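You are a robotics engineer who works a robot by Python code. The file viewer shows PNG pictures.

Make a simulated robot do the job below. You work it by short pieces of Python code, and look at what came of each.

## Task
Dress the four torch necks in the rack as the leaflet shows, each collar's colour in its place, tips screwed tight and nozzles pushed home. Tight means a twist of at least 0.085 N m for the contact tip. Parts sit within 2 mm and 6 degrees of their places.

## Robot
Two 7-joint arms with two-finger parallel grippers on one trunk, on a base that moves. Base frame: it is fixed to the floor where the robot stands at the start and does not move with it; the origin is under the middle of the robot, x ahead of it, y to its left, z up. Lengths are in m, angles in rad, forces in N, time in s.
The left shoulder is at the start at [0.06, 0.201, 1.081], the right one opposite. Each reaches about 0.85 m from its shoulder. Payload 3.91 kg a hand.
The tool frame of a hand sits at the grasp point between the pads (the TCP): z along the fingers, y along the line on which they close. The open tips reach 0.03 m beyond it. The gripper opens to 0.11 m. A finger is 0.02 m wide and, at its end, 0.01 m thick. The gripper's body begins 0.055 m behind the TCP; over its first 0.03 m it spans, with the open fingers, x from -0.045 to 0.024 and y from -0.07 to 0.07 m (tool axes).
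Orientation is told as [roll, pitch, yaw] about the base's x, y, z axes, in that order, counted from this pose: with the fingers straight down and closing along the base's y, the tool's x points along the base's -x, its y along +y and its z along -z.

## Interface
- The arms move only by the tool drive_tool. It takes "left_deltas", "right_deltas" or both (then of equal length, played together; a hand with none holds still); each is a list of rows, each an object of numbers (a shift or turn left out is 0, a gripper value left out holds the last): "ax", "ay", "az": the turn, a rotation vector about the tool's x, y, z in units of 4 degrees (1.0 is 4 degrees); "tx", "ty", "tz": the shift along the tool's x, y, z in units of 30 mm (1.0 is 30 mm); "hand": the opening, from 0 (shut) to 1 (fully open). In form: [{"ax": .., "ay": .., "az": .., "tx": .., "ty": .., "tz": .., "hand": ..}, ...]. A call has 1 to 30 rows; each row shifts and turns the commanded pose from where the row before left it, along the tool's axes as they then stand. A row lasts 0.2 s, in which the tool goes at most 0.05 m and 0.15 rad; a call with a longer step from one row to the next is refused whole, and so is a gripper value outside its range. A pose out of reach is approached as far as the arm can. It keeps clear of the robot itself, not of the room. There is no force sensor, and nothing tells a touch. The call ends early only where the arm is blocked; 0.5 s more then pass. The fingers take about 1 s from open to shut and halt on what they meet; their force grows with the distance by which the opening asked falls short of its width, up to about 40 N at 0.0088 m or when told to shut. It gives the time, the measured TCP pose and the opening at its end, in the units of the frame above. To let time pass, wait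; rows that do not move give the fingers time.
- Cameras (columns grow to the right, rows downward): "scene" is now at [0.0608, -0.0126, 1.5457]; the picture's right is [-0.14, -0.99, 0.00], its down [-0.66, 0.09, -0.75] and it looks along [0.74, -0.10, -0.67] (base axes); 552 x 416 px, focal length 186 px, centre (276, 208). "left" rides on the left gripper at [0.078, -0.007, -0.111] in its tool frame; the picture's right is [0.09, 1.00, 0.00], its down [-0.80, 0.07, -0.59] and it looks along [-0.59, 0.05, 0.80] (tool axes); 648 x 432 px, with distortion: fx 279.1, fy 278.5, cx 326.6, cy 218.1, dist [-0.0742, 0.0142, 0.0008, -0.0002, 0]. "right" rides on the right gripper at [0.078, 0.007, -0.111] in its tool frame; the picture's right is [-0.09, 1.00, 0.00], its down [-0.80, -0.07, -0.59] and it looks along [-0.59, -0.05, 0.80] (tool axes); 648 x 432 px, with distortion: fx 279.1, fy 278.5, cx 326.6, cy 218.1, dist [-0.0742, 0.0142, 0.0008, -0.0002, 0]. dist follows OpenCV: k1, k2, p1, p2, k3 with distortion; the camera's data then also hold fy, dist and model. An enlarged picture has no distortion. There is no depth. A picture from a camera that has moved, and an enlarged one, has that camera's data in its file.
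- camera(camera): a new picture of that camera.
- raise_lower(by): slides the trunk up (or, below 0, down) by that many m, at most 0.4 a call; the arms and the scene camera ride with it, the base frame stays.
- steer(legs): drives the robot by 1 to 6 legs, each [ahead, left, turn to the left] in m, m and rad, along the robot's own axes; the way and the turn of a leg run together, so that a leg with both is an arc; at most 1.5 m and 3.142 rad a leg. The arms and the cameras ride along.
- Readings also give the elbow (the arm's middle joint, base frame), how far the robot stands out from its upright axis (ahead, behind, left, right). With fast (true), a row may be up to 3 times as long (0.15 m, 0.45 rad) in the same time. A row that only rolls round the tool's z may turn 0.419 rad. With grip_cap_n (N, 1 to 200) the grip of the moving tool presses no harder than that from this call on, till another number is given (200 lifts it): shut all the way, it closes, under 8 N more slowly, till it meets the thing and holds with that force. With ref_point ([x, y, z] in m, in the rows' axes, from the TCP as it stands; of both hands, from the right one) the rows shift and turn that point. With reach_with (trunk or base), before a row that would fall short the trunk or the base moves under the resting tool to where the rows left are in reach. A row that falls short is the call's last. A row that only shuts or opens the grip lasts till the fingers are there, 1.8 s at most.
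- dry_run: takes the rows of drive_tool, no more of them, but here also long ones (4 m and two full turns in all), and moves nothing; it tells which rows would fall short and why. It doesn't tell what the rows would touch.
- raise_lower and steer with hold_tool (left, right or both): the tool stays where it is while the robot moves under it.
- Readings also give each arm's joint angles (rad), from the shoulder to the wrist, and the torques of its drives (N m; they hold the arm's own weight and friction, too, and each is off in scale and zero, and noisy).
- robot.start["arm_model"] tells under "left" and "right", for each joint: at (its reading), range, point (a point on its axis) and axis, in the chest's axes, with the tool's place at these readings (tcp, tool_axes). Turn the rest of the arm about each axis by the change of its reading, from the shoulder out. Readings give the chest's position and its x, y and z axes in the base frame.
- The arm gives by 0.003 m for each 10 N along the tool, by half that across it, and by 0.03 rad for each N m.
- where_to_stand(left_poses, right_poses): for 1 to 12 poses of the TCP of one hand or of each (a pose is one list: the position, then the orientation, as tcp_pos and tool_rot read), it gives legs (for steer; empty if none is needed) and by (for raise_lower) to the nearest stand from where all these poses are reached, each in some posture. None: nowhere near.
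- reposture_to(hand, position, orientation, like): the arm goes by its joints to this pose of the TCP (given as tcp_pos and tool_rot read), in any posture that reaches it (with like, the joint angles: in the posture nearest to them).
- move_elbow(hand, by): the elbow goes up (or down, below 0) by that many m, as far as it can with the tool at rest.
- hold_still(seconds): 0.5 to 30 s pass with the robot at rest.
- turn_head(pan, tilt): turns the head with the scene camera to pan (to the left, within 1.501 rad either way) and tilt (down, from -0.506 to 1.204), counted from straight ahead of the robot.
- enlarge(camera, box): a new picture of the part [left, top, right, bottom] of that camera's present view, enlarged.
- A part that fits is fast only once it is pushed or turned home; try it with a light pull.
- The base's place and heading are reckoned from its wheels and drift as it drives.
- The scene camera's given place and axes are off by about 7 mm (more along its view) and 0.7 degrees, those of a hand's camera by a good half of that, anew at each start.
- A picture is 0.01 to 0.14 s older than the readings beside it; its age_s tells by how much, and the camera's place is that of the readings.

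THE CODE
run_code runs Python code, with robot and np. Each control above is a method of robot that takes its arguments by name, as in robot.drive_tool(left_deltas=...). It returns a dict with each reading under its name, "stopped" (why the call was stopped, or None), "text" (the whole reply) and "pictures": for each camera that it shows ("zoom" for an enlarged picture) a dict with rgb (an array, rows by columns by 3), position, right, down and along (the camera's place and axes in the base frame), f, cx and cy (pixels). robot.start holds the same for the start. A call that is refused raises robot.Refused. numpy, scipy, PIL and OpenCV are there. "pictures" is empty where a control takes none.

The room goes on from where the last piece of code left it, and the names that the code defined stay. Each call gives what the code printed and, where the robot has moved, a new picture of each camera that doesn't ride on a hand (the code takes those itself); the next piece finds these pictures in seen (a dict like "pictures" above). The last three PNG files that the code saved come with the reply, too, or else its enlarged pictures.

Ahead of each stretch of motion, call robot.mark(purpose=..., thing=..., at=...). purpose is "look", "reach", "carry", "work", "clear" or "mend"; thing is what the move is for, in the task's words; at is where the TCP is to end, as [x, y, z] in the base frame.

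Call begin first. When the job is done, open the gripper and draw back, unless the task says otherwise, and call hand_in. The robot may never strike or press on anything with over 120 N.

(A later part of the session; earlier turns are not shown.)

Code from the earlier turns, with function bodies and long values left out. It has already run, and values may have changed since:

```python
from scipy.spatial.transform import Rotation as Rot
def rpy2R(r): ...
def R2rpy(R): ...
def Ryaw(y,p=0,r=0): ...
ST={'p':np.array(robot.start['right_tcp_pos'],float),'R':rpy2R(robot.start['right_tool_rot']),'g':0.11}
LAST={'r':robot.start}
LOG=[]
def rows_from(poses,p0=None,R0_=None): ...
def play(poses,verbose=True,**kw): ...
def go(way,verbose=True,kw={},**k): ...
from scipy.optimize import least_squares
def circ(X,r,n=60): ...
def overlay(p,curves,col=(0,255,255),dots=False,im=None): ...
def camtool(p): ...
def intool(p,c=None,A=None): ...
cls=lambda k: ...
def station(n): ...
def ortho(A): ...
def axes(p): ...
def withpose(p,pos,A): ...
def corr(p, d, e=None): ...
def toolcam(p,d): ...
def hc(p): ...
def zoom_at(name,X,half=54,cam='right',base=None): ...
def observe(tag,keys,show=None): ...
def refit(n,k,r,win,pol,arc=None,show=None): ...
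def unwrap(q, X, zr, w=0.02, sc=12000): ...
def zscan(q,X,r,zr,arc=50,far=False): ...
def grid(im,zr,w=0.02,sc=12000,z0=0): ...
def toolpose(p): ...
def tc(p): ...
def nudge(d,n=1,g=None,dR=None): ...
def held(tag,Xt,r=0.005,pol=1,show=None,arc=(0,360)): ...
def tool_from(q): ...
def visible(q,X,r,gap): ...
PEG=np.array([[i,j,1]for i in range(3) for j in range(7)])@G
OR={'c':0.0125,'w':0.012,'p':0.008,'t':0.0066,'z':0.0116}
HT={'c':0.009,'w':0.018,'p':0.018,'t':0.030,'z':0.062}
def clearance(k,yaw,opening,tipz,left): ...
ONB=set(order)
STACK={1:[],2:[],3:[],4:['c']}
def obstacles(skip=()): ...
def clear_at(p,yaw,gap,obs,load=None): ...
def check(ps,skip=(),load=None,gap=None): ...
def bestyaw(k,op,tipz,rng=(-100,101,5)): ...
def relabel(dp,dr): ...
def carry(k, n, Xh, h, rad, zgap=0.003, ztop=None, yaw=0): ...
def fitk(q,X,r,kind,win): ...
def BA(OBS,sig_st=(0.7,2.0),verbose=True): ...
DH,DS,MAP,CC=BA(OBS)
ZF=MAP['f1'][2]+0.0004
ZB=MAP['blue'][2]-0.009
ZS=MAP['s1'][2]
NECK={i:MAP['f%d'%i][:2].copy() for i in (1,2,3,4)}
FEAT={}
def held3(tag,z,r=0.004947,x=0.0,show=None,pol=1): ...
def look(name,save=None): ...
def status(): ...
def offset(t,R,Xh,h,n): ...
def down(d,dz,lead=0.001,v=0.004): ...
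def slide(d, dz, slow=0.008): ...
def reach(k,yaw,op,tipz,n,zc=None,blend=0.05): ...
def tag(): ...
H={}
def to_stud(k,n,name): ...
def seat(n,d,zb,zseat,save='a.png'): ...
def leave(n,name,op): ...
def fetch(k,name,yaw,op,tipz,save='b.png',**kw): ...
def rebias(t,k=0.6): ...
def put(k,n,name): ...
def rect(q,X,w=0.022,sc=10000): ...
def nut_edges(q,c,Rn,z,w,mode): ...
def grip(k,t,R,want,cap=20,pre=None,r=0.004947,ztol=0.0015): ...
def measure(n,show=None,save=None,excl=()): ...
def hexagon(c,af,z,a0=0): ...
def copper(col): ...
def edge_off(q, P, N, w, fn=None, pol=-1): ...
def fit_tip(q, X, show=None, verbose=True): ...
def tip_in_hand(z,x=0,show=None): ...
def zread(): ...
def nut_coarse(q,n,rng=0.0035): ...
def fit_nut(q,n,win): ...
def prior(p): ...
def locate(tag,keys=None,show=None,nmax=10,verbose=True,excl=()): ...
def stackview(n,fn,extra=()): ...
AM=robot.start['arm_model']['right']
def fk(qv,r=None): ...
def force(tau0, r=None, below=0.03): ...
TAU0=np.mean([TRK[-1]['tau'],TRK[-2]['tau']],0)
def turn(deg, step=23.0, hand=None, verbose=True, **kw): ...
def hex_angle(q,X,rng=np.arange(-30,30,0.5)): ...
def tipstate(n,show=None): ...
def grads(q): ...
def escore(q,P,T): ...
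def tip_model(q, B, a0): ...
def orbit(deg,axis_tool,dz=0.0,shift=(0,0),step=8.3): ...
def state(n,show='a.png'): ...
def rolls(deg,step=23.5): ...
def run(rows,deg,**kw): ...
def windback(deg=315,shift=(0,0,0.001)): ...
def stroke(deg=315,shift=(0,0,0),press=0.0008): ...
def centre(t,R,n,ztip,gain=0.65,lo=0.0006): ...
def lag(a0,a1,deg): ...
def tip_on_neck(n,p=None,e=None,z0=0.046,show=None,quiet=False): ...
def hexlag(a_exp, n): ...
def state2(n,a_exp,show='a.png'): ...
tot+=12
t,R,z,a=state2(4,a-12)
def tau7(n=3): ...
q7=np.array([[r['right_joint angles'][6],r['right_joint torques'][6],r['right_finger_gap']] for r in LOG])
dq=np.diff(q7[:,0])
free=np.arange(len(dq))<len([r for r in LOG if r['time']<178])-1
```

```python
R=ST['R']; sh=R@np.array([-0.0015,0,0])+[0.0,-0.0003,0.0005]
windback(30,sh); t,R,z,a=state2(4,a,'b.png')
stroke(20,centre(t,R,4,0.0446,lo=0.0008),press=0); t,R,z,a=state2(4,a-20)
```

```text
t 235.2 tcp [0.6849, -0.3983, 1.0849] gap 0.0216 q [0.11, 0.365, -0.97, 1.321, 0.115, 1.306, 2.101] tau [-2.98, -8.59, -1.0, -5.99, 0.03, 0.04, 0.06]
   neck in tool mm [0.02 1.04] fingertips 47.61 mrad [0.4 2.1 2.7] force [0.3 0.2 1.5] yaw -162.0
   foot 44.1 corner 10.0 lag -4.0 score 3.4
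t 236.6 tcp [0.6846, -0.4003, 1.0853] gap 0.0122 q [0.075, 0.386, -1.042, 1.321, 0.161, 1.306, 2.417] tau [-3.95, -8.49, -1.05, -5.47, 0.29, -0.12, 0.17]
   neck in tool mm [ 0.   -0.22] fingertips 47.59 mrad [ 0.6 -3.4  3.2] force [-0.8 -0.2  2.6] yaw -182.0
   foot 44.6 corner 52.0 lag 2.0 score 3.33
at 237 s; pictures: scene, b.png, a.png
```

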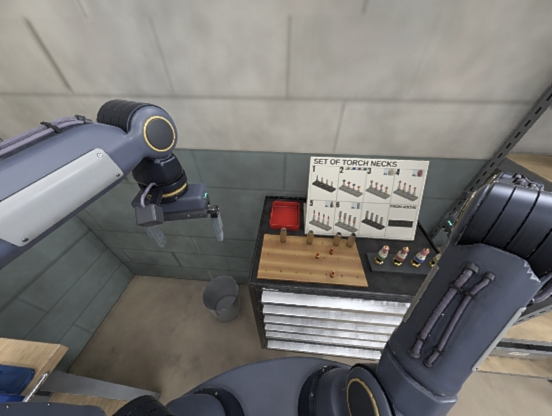

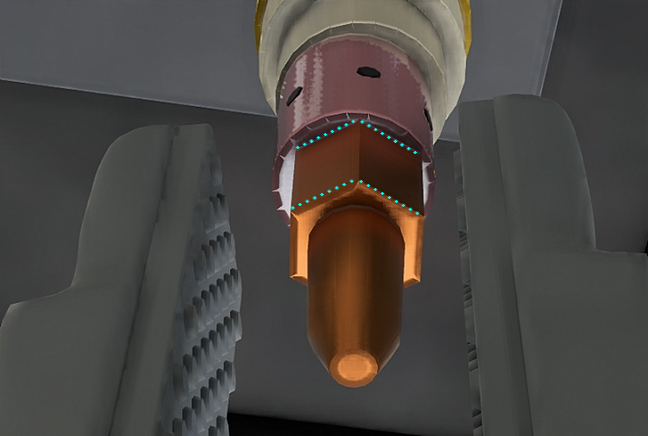

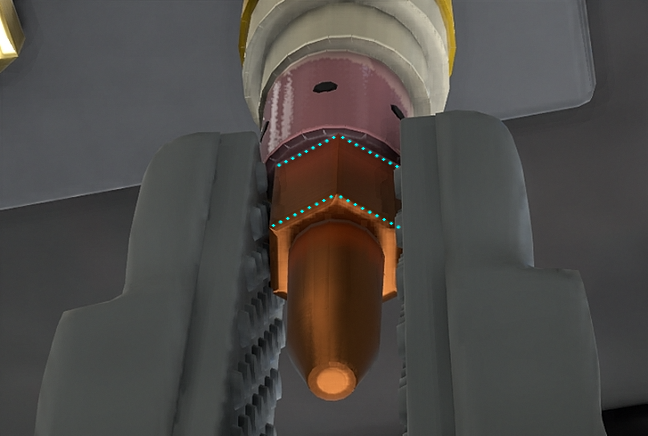

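```python
run(rolls(15),15); t,R,z,a=state2(4,a-15)
```

```text
t 237.2 tcp [0.6847, -0.4, 1.0853] gap 0.0122 q [0.045, 0.407, -1.1, 1.321, 0.197, 1.312, 2.655] tau [-4.08, -8.09, -1.3, -5.8, 0.46, 0.08, 0.22]
   neck in tool mm [ 0.01 -0.19] fingertips 47.59 mrad [-0.3 -2.4  3.6] force [-0.7 -1.1  1.2] yaw -197.0
   foot 44.8 corner 38.0 lag 1.0 score 3.41
at 237 s; pictures: scene, a.png
```

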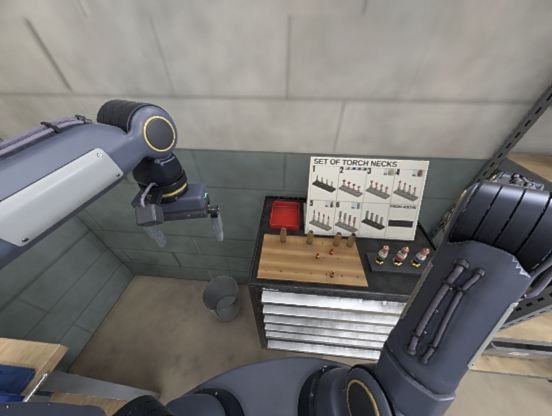

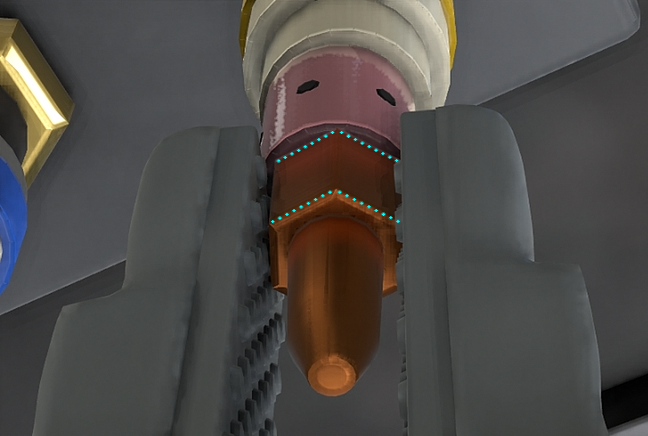

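```python
def path(way,yaw=None,g=None,vmax=0.04,wmax=0.14,acc=0.014,blend=0.03,tilt=(0,0),gspan=(0.1,0.8),yspan=(0.0,1.0)):
    P=[ST['p'].copy()]+[np.array(w,float) for w in way]; pts=[P[0]]
    for i in range(1,len(P)-1):
        a,b,c=P[i-1],P[i],P[i+1]; la,lc=np.linalg.norm(b-a),np.linalg.norm(c-b)
        ra=min(blend,la*(0.5 if i>1 else 0.7)); rc=min(blend,lc*(0.5 if i<len(P)-2 else 0.7))
        s=b+(a-b)/la*ra; e=b+(c-b)/lc*rc
        for t in np.linspace(0,1,12): pts.append((1-t)**2*s+2*t*(1-t)*b+t*t*e)
    pts.append(P[-1]); pts=np.array(pts)
    s=np.r_[0,np.cumsum(np.linalg.norm(np.diff(pts,axis=0),axis=1))]; L=s[-1]
    r0=R2rpy(ST['R']); y0=ST.get('yaw',r0[2]); y1=y0 if yaw is None else yaw
    r1=np.array([tilt[0],tilt[1],y1]); r0=np.array([r0[0],r0[1],y0]); ang=np.linalg.norm(r1-r0)
    n=int(np.ceil(max(L/vmax+vmax/acc if L>vmax*vmax/acc else 2*np.sqrt(L/acc),1)))
    def trap(x,f):
        x=np.clip(x,0,1); v=1/(1-f); return np.where(x<f,0.5*v*x*x/f,np.where(x>1-f,1-0.5*v*(1-x)**2/f,v*(x-f/2)))
    sm=lambda x,sp:(lambda w:w*w*(3-2*w))(np.clip((x-sp[0])/(sp[1]-sp[0]),0,1))
    while True:
        tt=np.arange(1,n+1,dtype=float); u=trap(tt/n,min(0.5,max(vmax/acc,1)/n)); w=trap((tt/n-yspan[0])/(yspan[1]-yspan[0]),min(0.4,1.8/(n*(yspan[1]-yspan[0]))))
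        if np.max(np.diff(np.r_[0,u]))*L<0.048 and np.max(np.diff(np.r_[0,w]))*ang<0.147: break
        n+=1
    out=[]; g0=ST['g']
    for k in range(n):
        q=np.array([np.interp(u[k]*L,s,pts[:,j]) for j in range(3)]) if L>0 else P[0]
        out.append((q,rpy2R(r0+(r1-r0)*w[k]),None if g is None else g0+(g-g0)*float(sm(tt[k]/n,gspan))))
    ST['yaw_next']=y1
    return out
def obstacles(skip=()):
    o=[]
    for k in ONB:
        if k in skip: continue
        if cls(k)=='t': o+=[(k,MAP[k][:2],0.007,ZB+0.012),(k,MAP[k][:2],0.0042,ZB+0.030)]
        else: o.append((k,MAP[k][:2],OR[cls(k)],ZB+HT[cls(k)]))
    o+=[('peg',p,0.002,ZB+0.0062) for p in PEG if all(np.linalg.norm(p-MAP[k][:2])>0.004 for k in skip if k in MAP)]
    for i,c in NECK.items():
        n='n%d'%i
        if n in skip: continue
        o+=[(n,c,0.012,ZF),(n,c,0.0045,ZF+0.044),(n,c,0.0025,ZF+0.053)]
        for s in STACK[i]:
            for r_,h_ in {'c':[(0.0125,0.009)],'w':[(0.012,0.027)],'p':[(0.008,0.045)],'t':[(0.007,0.057),(0.0042,0.075)],'z':[(0.0116,0.081)]}[s]: o.append((n,c,r_,ZF+h_))
    return o
def fetch2(k,name,yaw,op,tipz,save='b.png',margin=0.018,**kw):
    X=MAP[k]; p=ST['p']; zc=max(o[3] for o in obstacles())+margin+0.03
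    ps=path([(p[0],p[1],zc),(X[0],X[1],zc),(X[0],X[1],ZB+tipz+0.03)],yaw=np.radians(yaw),yspan=(0.06,0.85),g=op,gspan=(0.25,0.6),**kw)
    c=check(ps,skip=(k,)); print(len(ps),'rows; clearance',c); assert min(c.values())>2
    dr=robot.dry_run(right_deltas=rows_from(ps[:30]))['text']; assert 'every row' in dr, dr
    robot.mark(purpose='reach',thing=name,at=[*X[:2],ZB+tipz+0.03]); play(ps); ST['yaw']=ST['yaw_next']
    g=tag(); look(g,save); t,R=locate(g); print('   part top in tool mm',R.T@(X-t)*1e3); return t,R
leave(4,'contact tip',0.024); FEAT.pop('s4')
relabel([0.0008,-0.0005,0.0003],[0,0,0])
t,R=fetch2('t3','contact tip',-85.4,0.022,0.003,blend=0.035)
X,_=tip_in_hand(t[2]-MAP['t3'][2],float((R.T@(MAP['t3']-t))[0]),show='a.png')
```

```text
20 rows; clearance {'n4': 3.8, 'peg': 9.0, 'n3': 40.0, 'n2': 40.4}
t 242.9 tcp [0.5983, -0.0609, 0.9978] gap 0.022 q [-0.693, 0.234, -0.728, 2.115, -0.257, 0.857, 1.932] tau [-2.45, -3.43, 1.12, -4.67, 0.1, -0.16, -0.01]
T136 seen [] rms None e-e0 [0. 0. 0. 0. 0. 0.] 
   tool [ 0.6001 -0.061   0.9979] err mm [-0.45  2.32 -0.93] mrad [ 4.1 -0.9 -2.3]
   part top in tool mm [-2.353   0.2633  2.1632]
tip [-1.96 -0.69  2.17] shank r 4.0 med 0.011 top circle [-2.09 -0.72] 1.46 0.018
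at 243 s; pictures: scene, b.png, a.png
```

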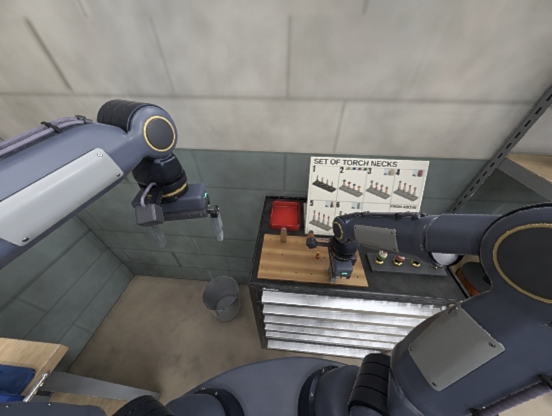

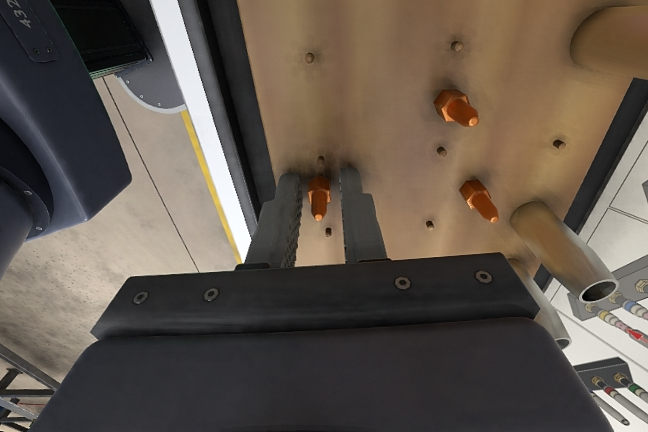

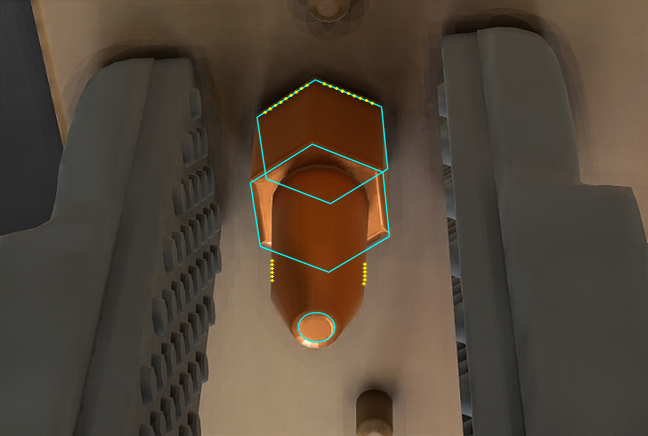

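```python
def grip_tip(k,X,R,z0):
    d=R@np.array([X[0]*0.75 if abs(X[0])>0.0005 else 0,0,0]); d[2]=(0.003-z0)*0.7 if abs(0.003-z0)>0.001 else 0
    ps=nudge(d,g=0.018); ps.append((ps[-1][0],ps[-1][1],0.0)); play(ps,grip_cap_n=200)
    g=tag(); look(g); t,R=locate(g,verbose=False); zt=float(t[2]-MAP[k][2]); zt=0.6*zt+0.4*(z0+d[2])
    X,_=tip_in_hand(zt,0,show='c.png'); H.update(k=k,X=np.array([X[0]-0.0001,-0.00027,zt]),h=0.030,zt=zt)
def hover_tip(k,n,yaw):
    ONB.discard(k); b=H['X']+[0,0,0.03]; Rn=Ryaw(np.radians(yaw)); goal=np.r_[NECK[n],ZS+0.003]-Rn@b; p=ST['p']
    zc=goal[2]+0.018
    ps=path([(p[0],p[1],zc),(goal[0],goal[1],zc),goal],yaw=np.radians(yaw),blend=0.05,yspan=(0.08,0.88))
    c=check(ps,skip=('n%d'%n,),load=(0.007,b[2]),gap=0.013); print(len(ps),'rows; clearance',c); assert min(c.values())>1
    robot.mark(purpose='carry',thing='contact tip',at=[*NECK[n],ZF+0.047+b[2]]); play(ps); ST['yaw']=ST['yaw_next']
    g=tag(); look(g,'b.png'); t,R=locate(g,excl=('s%d'%n,)); tip_in_hand(H['zt'],0); d,zb=offset(t,R,H['X'],0.030,n); stackview(n,'a.png')
    global TAU0; TAU0=np.array(LAST['r']['right_joint torques']); return d,zb
grip_tip('t3',X,R,X[2])
d,zb=hover_tip('t3',3,88)
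```

```text
t 243.6 tcp [0.5999, -0.0626, 0.9986] gap 0.013 q [-0.691, 0.232, -0.73, 2.115, -0.257, 0.859, 1.929] tau [-3.08, -4.23, 0.64, -4.15, -0.04, -0.09, 0.07]
tip [-1.1  -0.1   2.49] shank r 4.022 med 0.079 top circle [-1.26  0.02] 1.45 0.017
28 rows; clearance {'peg': 6.9, 'n2': 21.4, 'n1': 24.8, 'n4': 40.7}
t 249.5 tcp [0.6827, -0.3408, 1.0965] gap 0.0126 q [-0.098, 0.26, -0.955, 1.447, -0.03, 1.279, -2.054] tau [-3.23, -6.63, -0.09, -5.66, -0.07, -0.12, 0.06]
T140 seen ['n3', 'n4'] rms 0.47 e-e0 [ 1.4 -0.4 -0.3 -0.3 -0.9 -0.4] 
   tool [ 0.6845 -0.3428  1.0966] err mm [ 2.04 -1.02  0.48] mrad [-5.5 -1.3  2.1]
tip [-1.14 -0.26  2.49] shank r 3.937 med 0.019 top circle [-1.39 -0.33] 1.8 0.046
   bottom over flange mm 56.5 to go xy mm [-2.08  1.2 ]
at 250 s; pictures: scene, c.png, b.png, a.png
```

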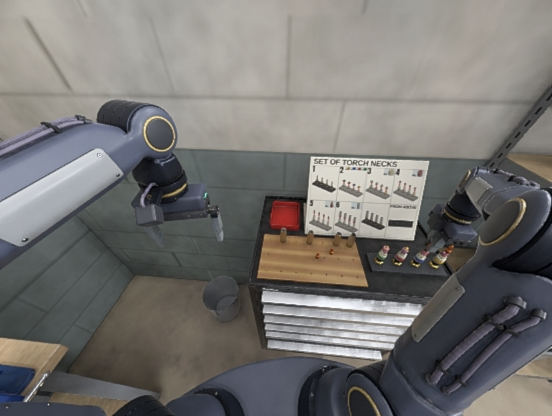

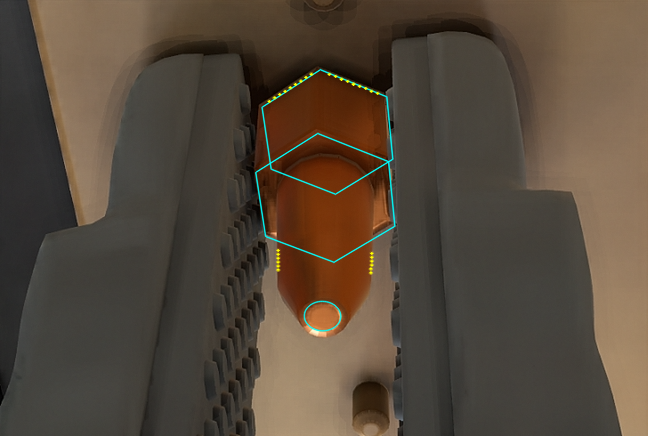

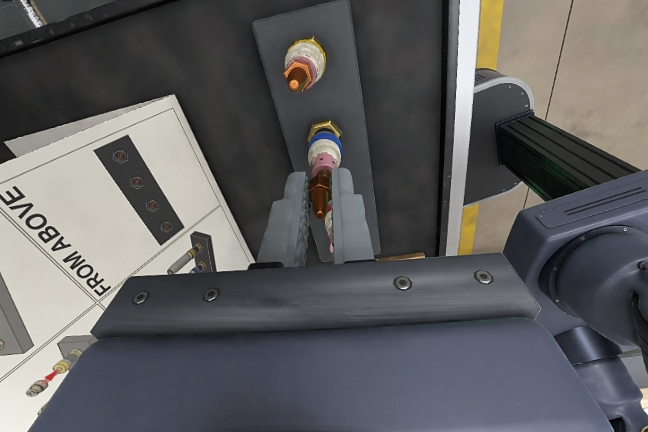

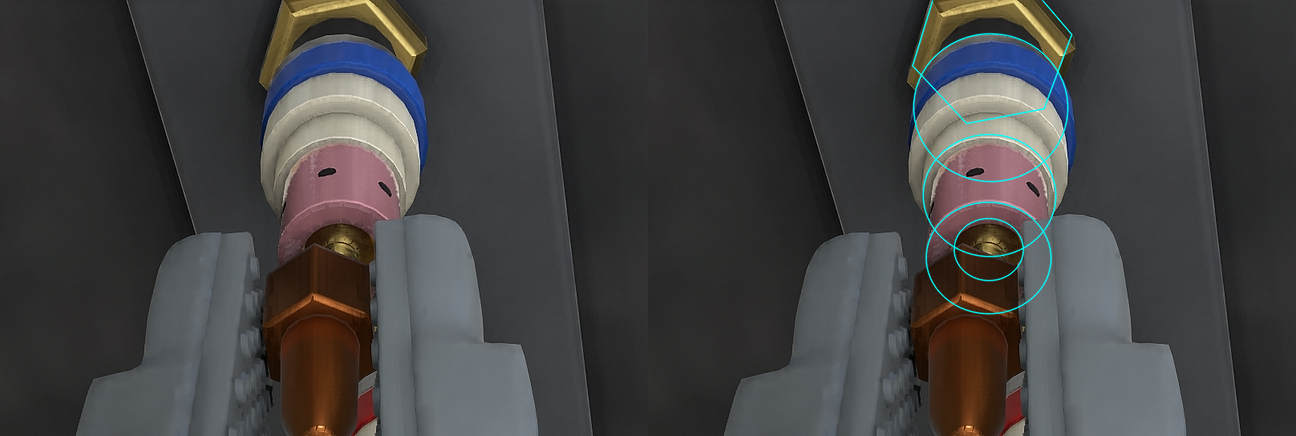

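```python
def trim(n,d,zb,zto=0.0548,gain=0.8):
    dz=max(zb-ZF-zto,0.0005)
    play(nudge([d[0]*gain/2,d[1]*gain/2,-dz*0.35])+nudge([d[0]*gain,d[1]*gain,-dz]))
    g=tag(); look(g); t,R=locate(g,excl=('s%d'%n,)); d,zb=offset(t,R,H['X'],0.030,n); stackview(n,'a.png'); return d,zb
d,zb=trim(3,d,zb); TAU0=(TAU0+np.array(LAST['r']['right_joint torques']))/2; print(LAST['r']['right_elbow'])
```

```text
t 250.2 tcp [0.6803, -0.3399, 1.0951] gap 0.0126 q [-0.105, 0.255, -0.955, 1.463, -0.037, 1.269, -2.047] tau [-2.94, -6.81, -0.15, -5.74, -0.02, -0.13, 0.0]
T142 seen ['n3', 'n4'] rms 0.63 e-e0 [ 0.9 -0.2 -0.4 -0.2 -0.5 -0.4] 
   tool [ 0.6822 -0.3409  1.0943] err mm [ 1.39 -0.05 -0.13] mrad [-3.8 -0.8  1.7]
   bottom over flange mm 54.2 to go xy mm [ 0.25 -0.78]
[0.4201, -0.1921, 1.3918]
at 250 s; pictures: scene, a.png
```

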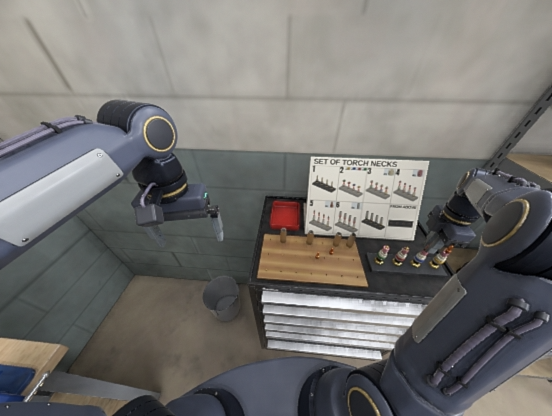

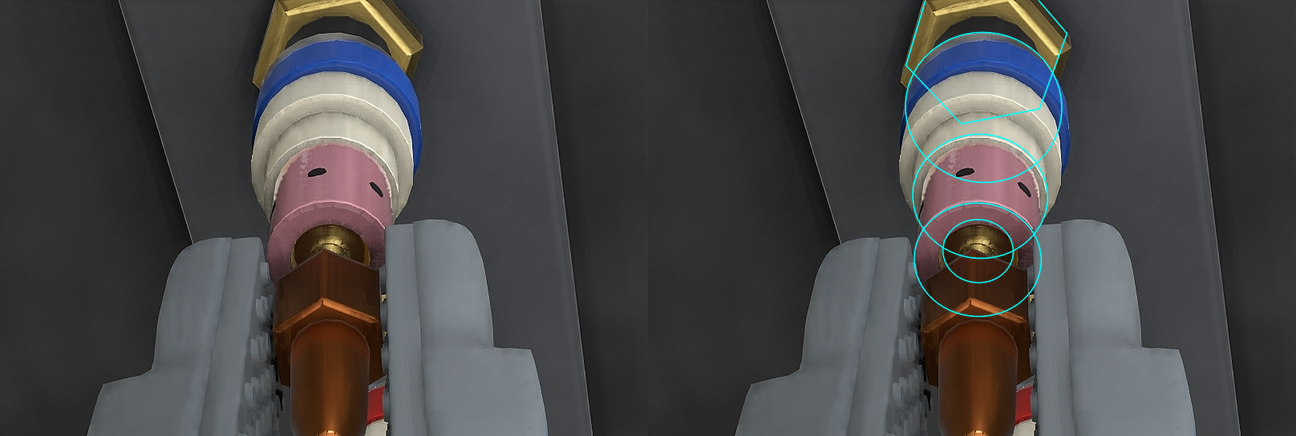

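```python
def onto(n,d,zb):
    robot.mark(purpose='work',thing='contact tip',at=[*NECK[n],ZF+0.045+H['zt']+0.03])
    play(down(d*0.55,zb-ZF-0.0457,lead=0.0004,v=0.002))
    g=tag(); look(g); t,R=locate(g,excl=('s%d'%n,),verbose=False); d,zb=offset(t,R,H['X'],0.030,n)
    print('   force',force(TAU0)); z,a,_=tip_on_neck(n,z0=0.0475,show='a.png'); return t,R,z,a
t,R,z,a=onto(3,d,zb)
```

```text
t 251.7 tcp [0.6797, -0.3391, 1.0885] gap 0.0126 q [-0.089, 0.262, -0.949, 1.475, -0.026, 1.248, -2.058] tau [-0.46, -5.85, -1.51, -4.57, -0.85, -0.1, -0.01]
   bottom over flange mm 47.5 to go xy mm [-0.17 -0.33]
   force [1.8 3.2 4.6]
   tip foot over flange mm 47.4 side 0.1 corner bearing 27.5 score 3.38
at 252 s; pictures: scene, a.png
```

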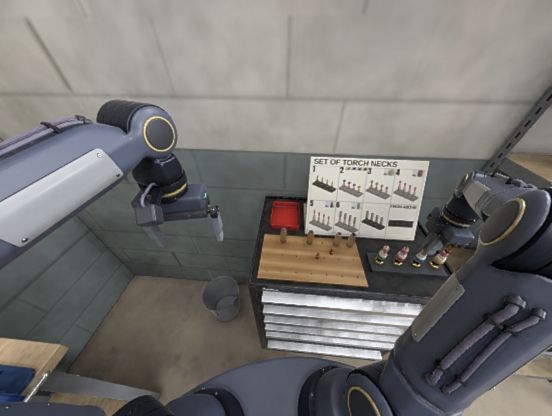

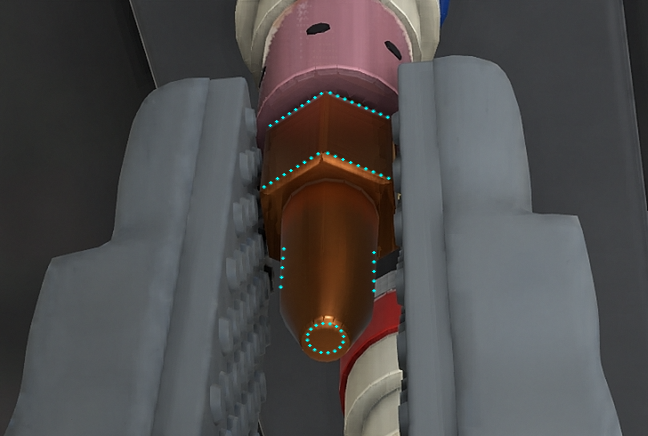

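```python
ps=nudge([0.0005,0.0013,-0.0001]); rows=rows_from(ps); ST['p']=ps[-1][0]
run(rows+rolls(268),268); print(LAST['r']['right_elbow']); t,R,z,a1=state(3); print('lag',lag(a,a1,268)); TOT=268-lag(a,a1,268); a=a1
```

```text
t 255.0 tcp [0.6796, -0.3394, 1.088] gap 0.0126 q [-0.237, 0.934, -1.939, 1.473, 0.897, 1.574, 1.95] tau [-4.31, -8.93, -4.79, -3.75, 0.03, -0.18, 0.09]
[0.5595, -0.0499, 1.2915]
   seen ['n3', 'n4', 's2', 's1', 'n1'] neck in tool mm [-0.79 -0.17] fingertips over flange 49.14 err [ 2.1 -0.8  0.9] mrad [ 0.2 -3.  -0.3] force [ 0.8  0.3 -8.5] yaw -180.0
   tip foot over flange mm 47.1 side 0.25 corner bearing 59.5 score 3.6
lag 0.0
at 255 s; pictures: scene, a.png
```

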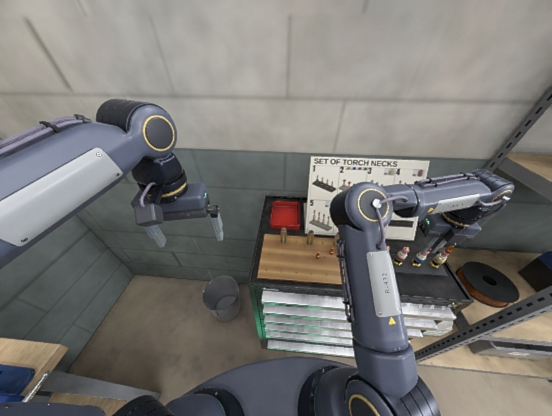

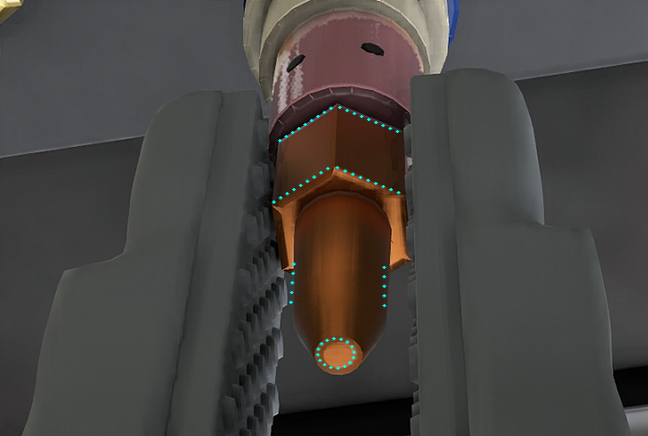

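```python
play(nudge([0,0,0],g=0.023),verbose=False)
r=robot.move_elbow(hand='right',by=0.095); LAST['r']=r; status(); print(r['right_elbow'],r['stopped'])
print(robot.dry_run(right_deltas=rolls(-307.5))['text'])
t,R,z,a=state(3)
```

```text
t 257.0 tcp [0.6808, -0.3422, 1.0867] gap 0.023 q [-0.312, 0.473, -1.428, 1.471, 0.302, 1.283, 2.37] tau [-3.31, -5.1, -1.8, -5.39, -0.04, -0.13, 0.07]
[0.4621, -0.1295, 1.3797] None
every row is in reach
   seen ['n4'] neck in tool mm [-0.79 -1.25] fingertips over flange 47.82 err [ 2.1 -1.9 -0.4] mrad [ 0.4 -2.7 -1. ] force [0.3 0.4 0.2] yaw -180.0
   tip foot over flange mm 46.75 side 0.0 corner bearing 59.5 score 3.71
at 257 s; pictures: scene, a.png
```

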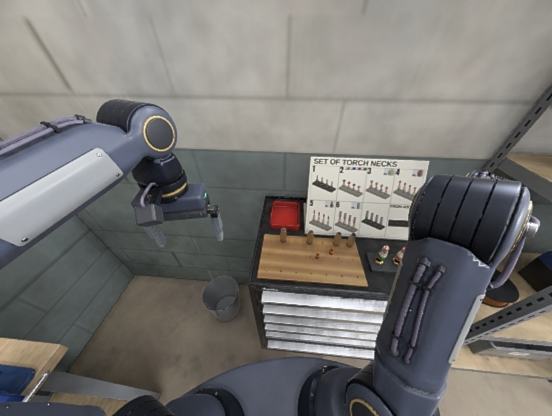

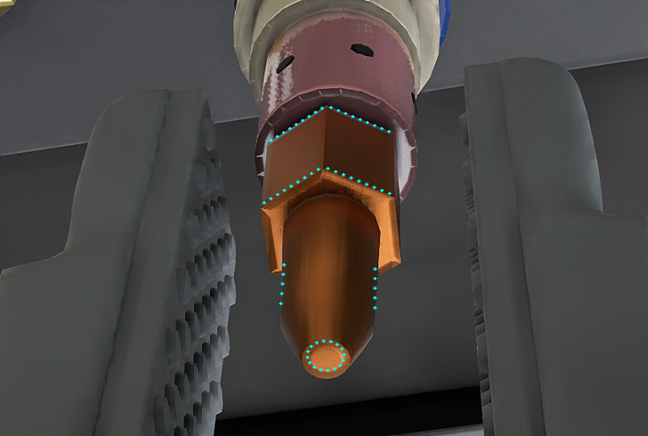

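```python
ps=nudge([-0.0005,0.0007,0.0016]); rows=rows_from(ps); ST['p']=ps[-1][0]
run(rows+rolls(-307.5),-307.5); t,R,z,a=state(3,'b.png'); TAU0=np.array(LAST['r']['right_joint torques'])
stroke(307.5,centre(t,R,3,z)); print(LAST['r']['right_elbow']); t,R,z,a1=state(3); l=lag(a,a1,307.5); TOT+=307.5-l; a=a1; print('lag',l,'total',TOT)
```

```text
t 260.5 tcp [0.6805, -0.3385, 1.0869] gap 0.023 q [0.307, 0.188, -0.422, 1.475, -0.194, 1.265, -2.613] tau [-2.97, -9.4, 0.74, -5.8, 0.01, -0.01, 0.07]
   seen ['n3'] neck in tool mm [0.17 0.32] fingertips over flange 49.27 err [ 2.  -1.  -0.5] mrad [-0.6 -1.1  2.1] force [ 0.6 -0.6 -3.5] yaw 127.5
   tip foot over flange mm 46.9 side -0.05 corner bearing 59.5 score 3.65
t 265.0 tcp [0.6804, -0.3403, 1.0882] gap 0.0127 q [-0.319, 0.447, -1.407, 1.477, 0.267, 1.276, 2.396] tau [-2.54, -5.92, -2.43, -5.17, -0.32, 0.51, 0.03]
[0.458, -0.1354, 1.3813]
   seen ['n4'] neck in tool mm [-0.56 -0.01] fingertips over flange 49.83 err [ 2.5 -1.   0.2] mrad [-1.2 -4.4 -1.7] force [ 3.   0.3 -0.6] yaw -180.0
   tip foot over flange mm 46.45 side 0.4 corner bearing 56.5 score 3.43
lag 4.5 total 571.0
at 265 s; pictures: scene, b.png, a.png
```

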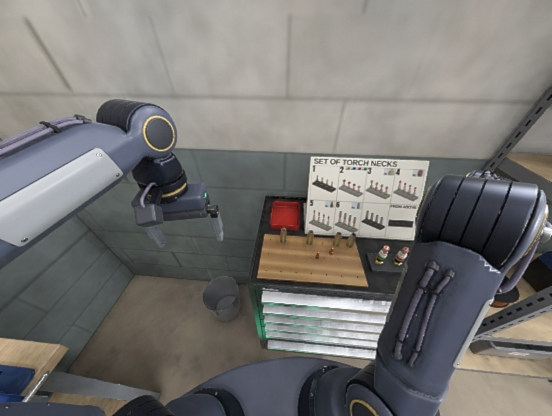

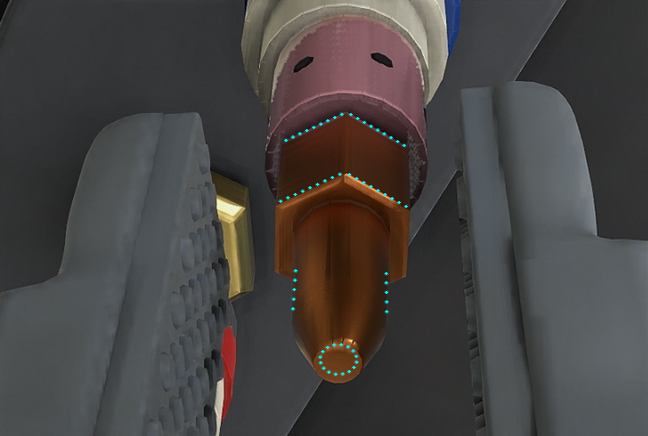

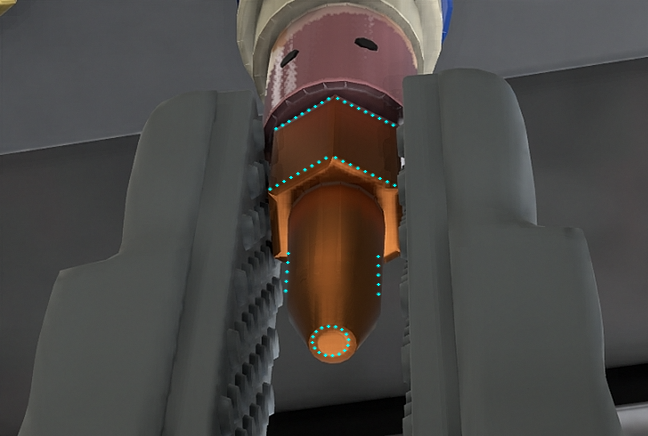

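```python
def cycle(n,back,fwd,shift=(0,0,0.0006),cap=200):
    global TOT,a,t,R,z
    windback(back,shift); t,R,z,a0=state(n,'b.png'); a0=a if abs((a0-a+30)%60-30)>6 else a0
    sh=centre(t,R,n,min(z,0.0472)); rows=[]
    if np.linalg.norm(sh)>0: ps=nudge(sh,g=0.018); rows+=rows_from(ps); ST['p']=ps[-1][0]
    rows+=[dict(hand=0.0)]; ST['g']=0.0
    ps=nudge([0,0,-0.0007]); rows+=rows_from(ps); ST['p']=ps[-1][0]
    run(rows+rolls(fwd),fwd,grip_cap_n=cap); t,R,z,a1=state(n); l=lag(a0,a1,fwd); TOT+=fwd-l; a=a1; print('lag',l,'total',TOT,'elbow',LAST['r']['right_elbow']); return l
cycle(3,289,310,shift=(0.0004,0,0.0003))
```

```text
t 269.0 tcp [0.6804, -0.34, 1.0885] gap 0.0224 q [0.288, 0.19, -0.449, 1.473, -0.19, 1.269, -2.292] tau [-3.13, -8.52, 0.88, -5.68, -0.02, -0.1, 0.07]
   seen ['n3', 'n4'] neck in tool mm [-0.51 -0.85] fingertips over flange 50.34 err [ 1.1 -1.7  0.4] mrad [-2.2  1.1 -0.1] force [-0.4  0.2  1.3] yaw 109.0
   tip foot over flange mm 46.55 side -0.15 corner bearing 57.5 score 3.7
t 273.5 tcp [0.6807, -0.3402, 1.0865] gap 0.0124 q [-0.326, 0.506, -1.478, 1.475, 0.347, 1.299, 2.7] tau [-5.32, -6.63, -2.01, -6.51, 0.78, -0.38, 0.09]
   seen ['n3', 'n4', 's2', 'n2', 's1', 'n1'] neck in tool mm [ 0.03 -0.16] fingertips over flange 48.0 err [ 1.4 -1.7 -1.3] mrad [ 2.6  2.  -0. ] force [-2.8 -0.6 -2.6] yaw -201.0
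   tip foot over flange mm 45.95 side 0.0 corner bearing 44.5 score 2.93
lag -3.0 total 884.0 elbow [0.4696, -0.1245, 1.3802]
at 273 s; pictures: scene, b.png, a.png
```

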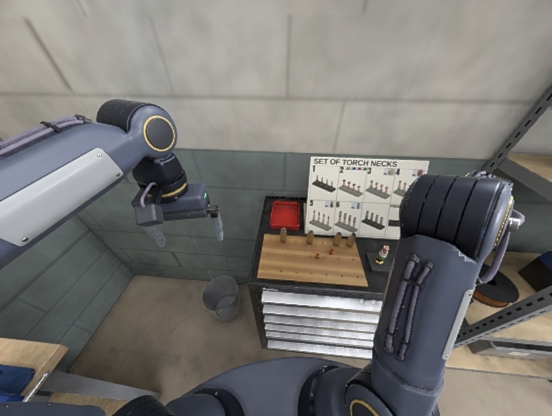

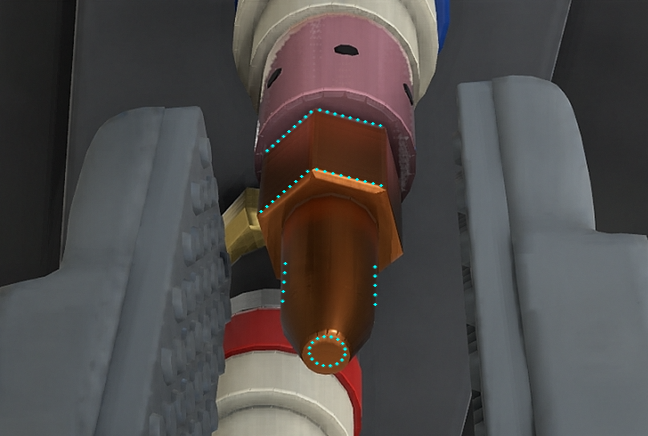

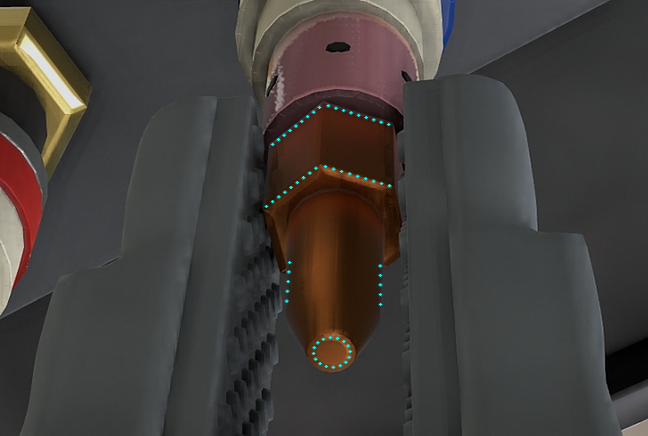

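```python
cycle(3,315,315,shift=(0.0,0.0003,0.0010))
```

```text
t 277.6 tcp [0.6818, -0.3395, 1.0878] gap 0.0214 q [0.298, 0.192, -0.435, 1.47, -0.188, 1.272, -2.384] tau [-2.63, -9.02, 1.01, -5.95, 0.09, 0.03, 0.02]
   seen ['n3', 'n4'] neck in tool mm [ 0.06 -0.06] fingertips over flange 50.23 err [ 1.4 -1.8 -0. ] mrad [2.9 2.9 4.3] force [-0.  -0.3  0. ] yaw 114.0
   tip foot over flange mm 46.0 side -0.25 corner bearing 44.5 score 3.59
t 282.3 tcp [0.6802, -0.3399, 1.0869] gap 0.0124 q [-0.325, 0.499, -1.468, 1.475, 0.335, 1.295, 2.712] tau [-4.55, -5.88, -2.04, -7.03, 0.73, -0.12, 0.05]
   seen ['n3', 'n4', 's2', 'n2', 's1', 'n1'] neck in tool mm [ 0.63 -0.22] fingertips over flange 48.21 err [ 0.8 -1.8 -0.5] mrad [ 2.9  2.1 -2.4] force [-2. -1. -4.] yaw -201.0
   tip foot over flange mm 45.05 side -0.25 corner bearing 20.5 score 2.83
lag -9.0 total 1208.0 elbow [0.47, -0.1262, 1.3796]
at 282 s; pictures: scene, b.png, a.png
```

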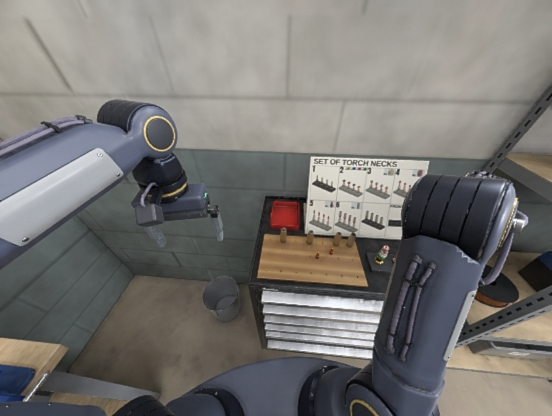

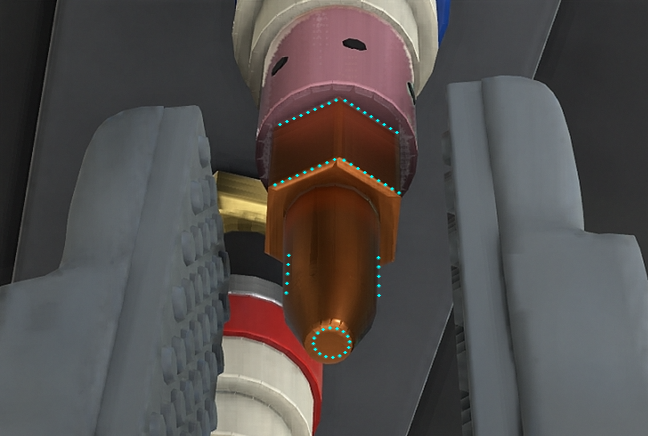

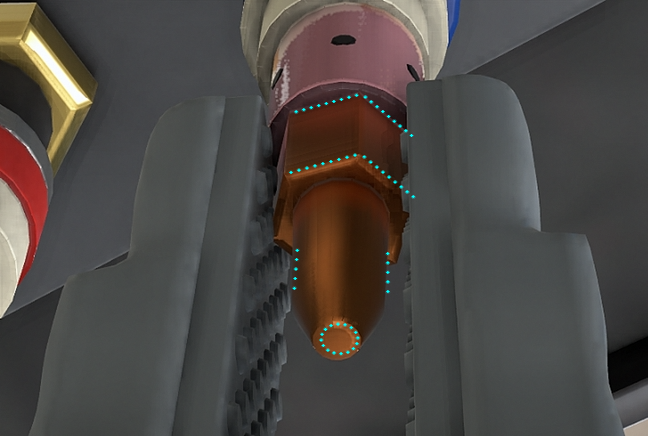

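```python
def final(n,back,first,limit):
    global TOT,a,t,R,z
    windback(back,(0,0,0.0006)); t,R,z,a0=state(n,'b.png'); a0=a if abs((a0-a+30)%60-30)>6 else a0
    sh=centre(t,R,n,0.0448); rows=[]
    if np.linalg.norm(sh)>0: ps=nudge(sh,g=0.018); rows+=rows_from(ps); ST['p']=ps[-1][0]
    rows+=[dict(hand=0.0)]; ST['g']=0.0
    ps=nudge([0,0,-0.0005]); rows+=rows_from(ps); ST['p']=ps[-1][0]
    run(rows+rolls(first),first,grip_cap_n=200); t,R,z,a1=state2(n,a0-first); l=lag(a0,a1,first); TOT+=first-l; a=a1; used=first; print('total',TOT)
    while used<limit:
        tq=LAST['r']['right_joint torques'][6]
        if tq>=0.2 or (l>8 and tq>0.14): break
        dg=min(limit-used,30 if tq<0.13 else 20); run(rolls(dg),dg); used+=dg
        t,R,z,a1=state2(n,a-dg); l=lag(a,a1,dg); TOT+=dg-l; a=a1; print('total',TOT,'used',used)
final(3,319,235,319)
```

```text
t 286.6 tcp [0.6812, -0.3393, 1.0882] gap 0.0219 q [0.312, 0.188, -0.415, 1.473, -0.195, 1.269, -2.449] tau [-2.4, -9.74, 0.57, -5.39, 0.06, -0.07, 0.05]
   seen ['n3', 'n4'] neck in tool mm [0.23 0.36] fingertips over flange 49.84 err [ 1.7 -1.4  0.5] mrad [1.1 2.4 4. ] force [-0.1  0.   0.9] yaw 118.0
   tip foot over flange mm 45.1 side 0.1 corner bearing 19.0 score 3.08
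t 290.1 tcp [0.6819, -0.341, 1.085] gap 0.0118 q [-0.168, 0.302, -1.077, 1.478, 0.038, 1.244, 1.475] tau [-4.15, -5.07, 0.37, -4.59, 0.8, 0.5, 0.11]
   neck in tool mm [-0.35 -0.11] fingertips 46.9 mrad [-1.9 -1.1 -1.1] force [-0.1 -3.5  4.4] yaw -117.0
   foot 44.2 corner 26.0 lag 2.0 score 3.13
total 1441.0
t 290.8 tcp [0.6818, -0.3408, 1.085] gap 0.0118 q [-0.246, 0.36, -1.227, 1.475, 0.129, 1.255, 1.92] tau [-3.68, -5.22, -0.82, -5.74, 0.4, 0.21, 0.17]
   neck in tool mm [-0.5  -0.24] fingertips 47.08 mrad [0.1 2.1 4.8] force [-0.2 -1.2  1.5] yaw -147.0
   foot 44.0 corner 58.0 lag 2.0 score 3.23
total 1469.0 used 265
t 291.7 tcp [0.6817, -0.3407, 1.085] gap 0.0118 q [-0.283, 0.4, -1.311, 1.478, 0.194, 1.26, 2.222] tau [-3.9, -5.07, -0.67, -4.61, 0.53, 0.2, 0.2]
   neck in tool mm [-0.44 -0.2 ] fingertips 47.03 mrad [-0.1 -2.9  2.4] force [-0.5 -1.7  4.2] yaw -167.0
   foot 44.7 corner 38.0 lag 0.0 score 3.01
total 1489.0 used 285
at 292 s; pictures: scene, b.png, a.png
```

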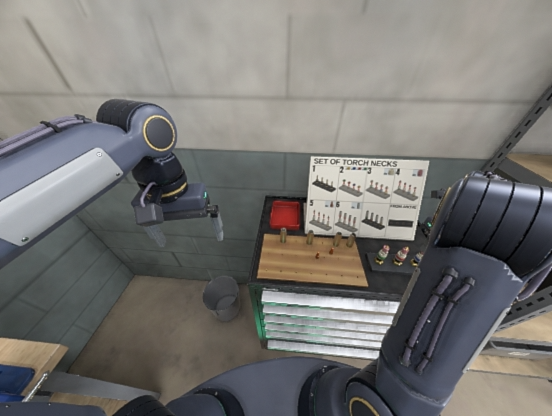

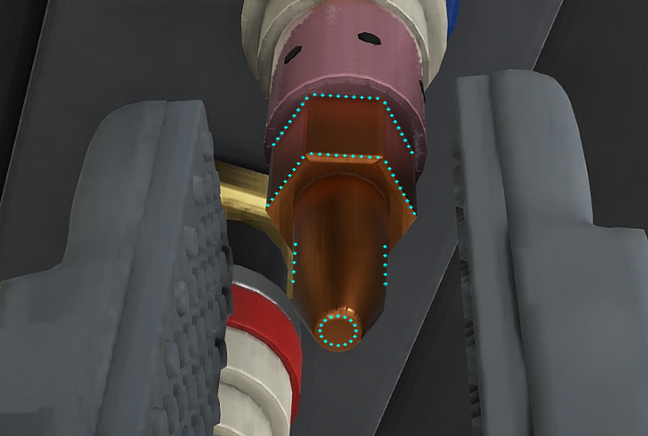

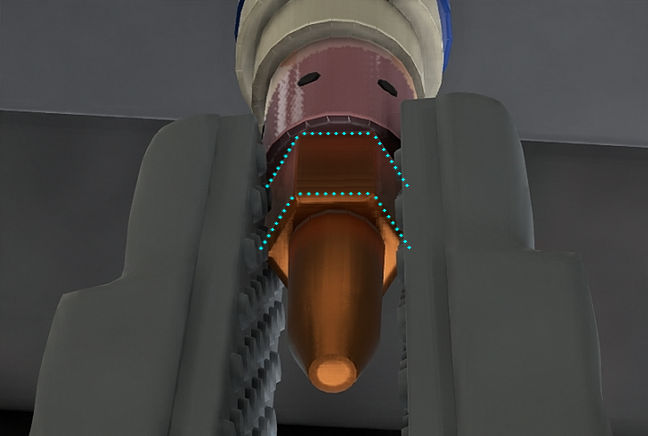

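```python
leave(3,'contact tip',0.024); FEAT.pop('s3')
relabel([0.0009,-0.0005,0.0],[0,0,0])
t,R=fetch2('t2','contact tip',7.6,0.022,0.0035,blend=0.035)
X,_=tip_in_hand(t[2]-MAP['t2'][2],float((R.T@(MAP['t2']-t))[0]),show='a.png'); print(LAST['r']['right_elbow'])
```

```text
29 rows; clearance {'n3': 3.4, 'peg': 9.8, 'z3': 18.0, 'n1': 40.0}
t 298.7 tcp [0.6889, -0.0659, 0.9999] gap 0.0222 q [-0.473, 0.44, -0.651, 1.805, -0.106, 0.935, 0.101] tau [-4.08, -8.24, 0.17, -4.59, -0.08, -0.1, 0.04]
T169 seen [] rms None e-e0 [0. 0. 0. 0. 0. 0.] 
   tool [ 0.6893 -0.0652  0.9994] err mm [-0.36  0.15  0.08] mrad [ 0.4  0.6 -5.1]
   part top in tool mm [-0.344  -0.1987  3.6778]
tip [-0.88 -0.61  3.68] shank r 4.056 med 0.019 top circle [-1.25 -0.49] 1.71 0.038
[0.4435, -0.1212, 1.3875]
at 299 s; pictures: scene, b.png, a.png
```

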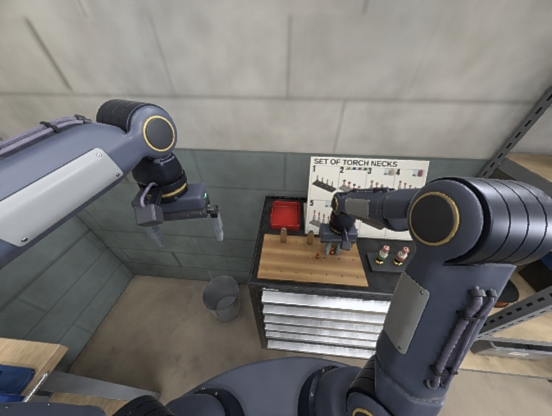

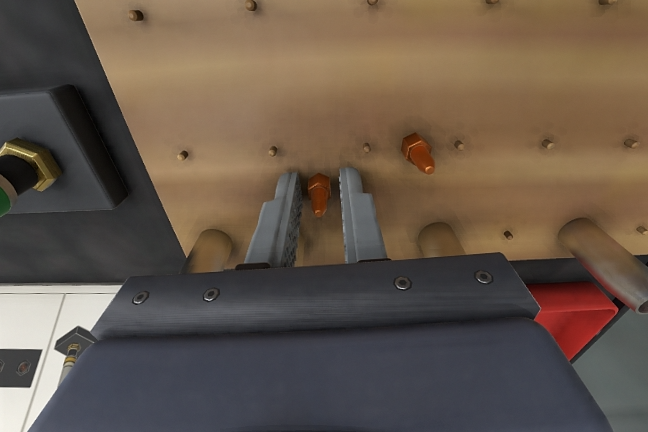

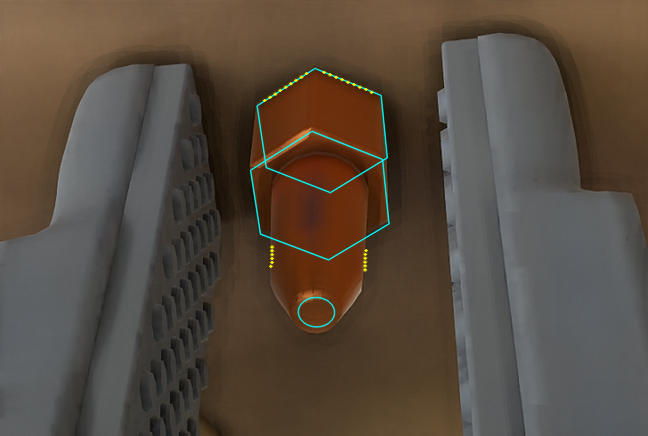

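```python
def fkR(qv):
    Rr=np.eye(3)
    for i in range(7):
        a_=Rr@np.array(AM['axis'][i]); a_/=np.linalg.norm(a_); Rr=Rot.from_rotvec(a_*(qv[i]-AM['at'][i])).as_matrix()@Rr
    return np.array(LAST['r']['chest axes']).T@Rr@np.array(AM['tool_axes']).T
def ik(p,R,q0,q3):
    def f(x):
        q=np.r_[x[:2],q3,x[2:]]; return np.r_[(fk(q)[0]-p)*10,Rot.from_matrix(fkR(q)@R.T).as_rotvec()]
    s=least_squares(f,np.r_[q0[:2],q0[3:]]); return np.r_[s.x[:2],q3,s.x[2:]],np.abs(s.fun).max()
qn=np.array(LAST['r']['right_joint angles']); print(fk(qn)[0],R2rpy(fkR(qn)))
grip_tip('t2',X,R,X[2]); ONB.discard('t2')
p=ST['p']; top=np.array([p[0],p[1]-0.02,1.125])
robot.mark(purpose='carry',thing='contact tip',at=[*NECK[2],ZF+0.08])
go([(p[0],p[1],1.06),top],yaw=ST['yaw']+0.3,blend=0.04,yspan=(0.25,1.0))
qn=np.array(LAST['r']['right_joint angles']); goal=np.r_[NECK[2],1.122]
qg,e=ik(goal,Ryaw(np.radians(100)),[0.4,0.12,-0.1,1.5,-0.3,1.35,-1.9],-0.1); print(qg,e,fk(qg)[1][3])
for u in np.linspace(0,1,9):
    q=qn+(qg-qn)*u; print(np.round(fk(q)[0],3),np.round(R2rpy(fkR(q)),2),np.round(fk(q)[1][3],2))
```

```text
[ 0.6881 -0.0644  1.0004] [ 0.0009 -0.0005  0.128 ]
t 299.8 tcp [0.6915, -0.0655, 0.9992] gap 0.0131 q [-0.464, 0.445, -0.648, 1.798, -0.105, 0.939, 0.087] tau [-3.96, -7.11, 0.43, -4.77, 0.05, -0.07, 0.04]
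tip [ 0.57 -0.31  3.46] shank r 4.069 med 0.054 top circle [ 0.23 -0.29] 1.71 0.037
t 301.6 tcp [0.6914, -0.0854, 1.1281] gap 0.0131 q [-0.529, 0.239, -0.604, 1.585, -0.222, 1.337, -0.155] tau [-2.98, -4.95, 1.45, -5.73, 0.09, -0.01, 0.01]
[ 0.3975  0.1087 -0.1     1.5084 -0.3023  1.3625 -1.9102] 7.9411896619879165e-16 [ 0.3774 -0.231   1.3915]
[ 0.689 -0.085  1.127] [-0.   -0.    0.44] [ 0.4  -0.17  1.4 ]
[ 0.693 -0.109  1.124] [ 0.01 -0.    0.6 ] [ 0.4  -0.18  1.4 ]
[ 0.696 -0.133  1.122] [ 0.02 -0.    0.77] [ 0.4  -0.19  1.4 ]
[ 0.697 -0.157  1.12 ] [ 0.02 -0.01  0.93] [ 0.4 -0.2  1.4]
[ 0.697 -0.182  1.119] [ 0.02 -0.01  1.09] [ 0.4  -0.21  1.39]
[ 0.695 -0.207  1.119] [ 0.01 -0.02  1.26] [ 0.39 -0.21  1.39]
[ 0.691 -0.232  1.119] [ 0.01 -0.02  1.42] [ 0.39 -0.22  1.39]
[ 0.686 -0.257  1.12 ] [ 0.   -0.01  1.58] [ 0.38 -0.23  1.39]
[ 0.679 -0.281  1.122] [0.   0.   1.75] [ 0.38 -0.23  1.39]
at 302 s; pictures: scene, c.png
```

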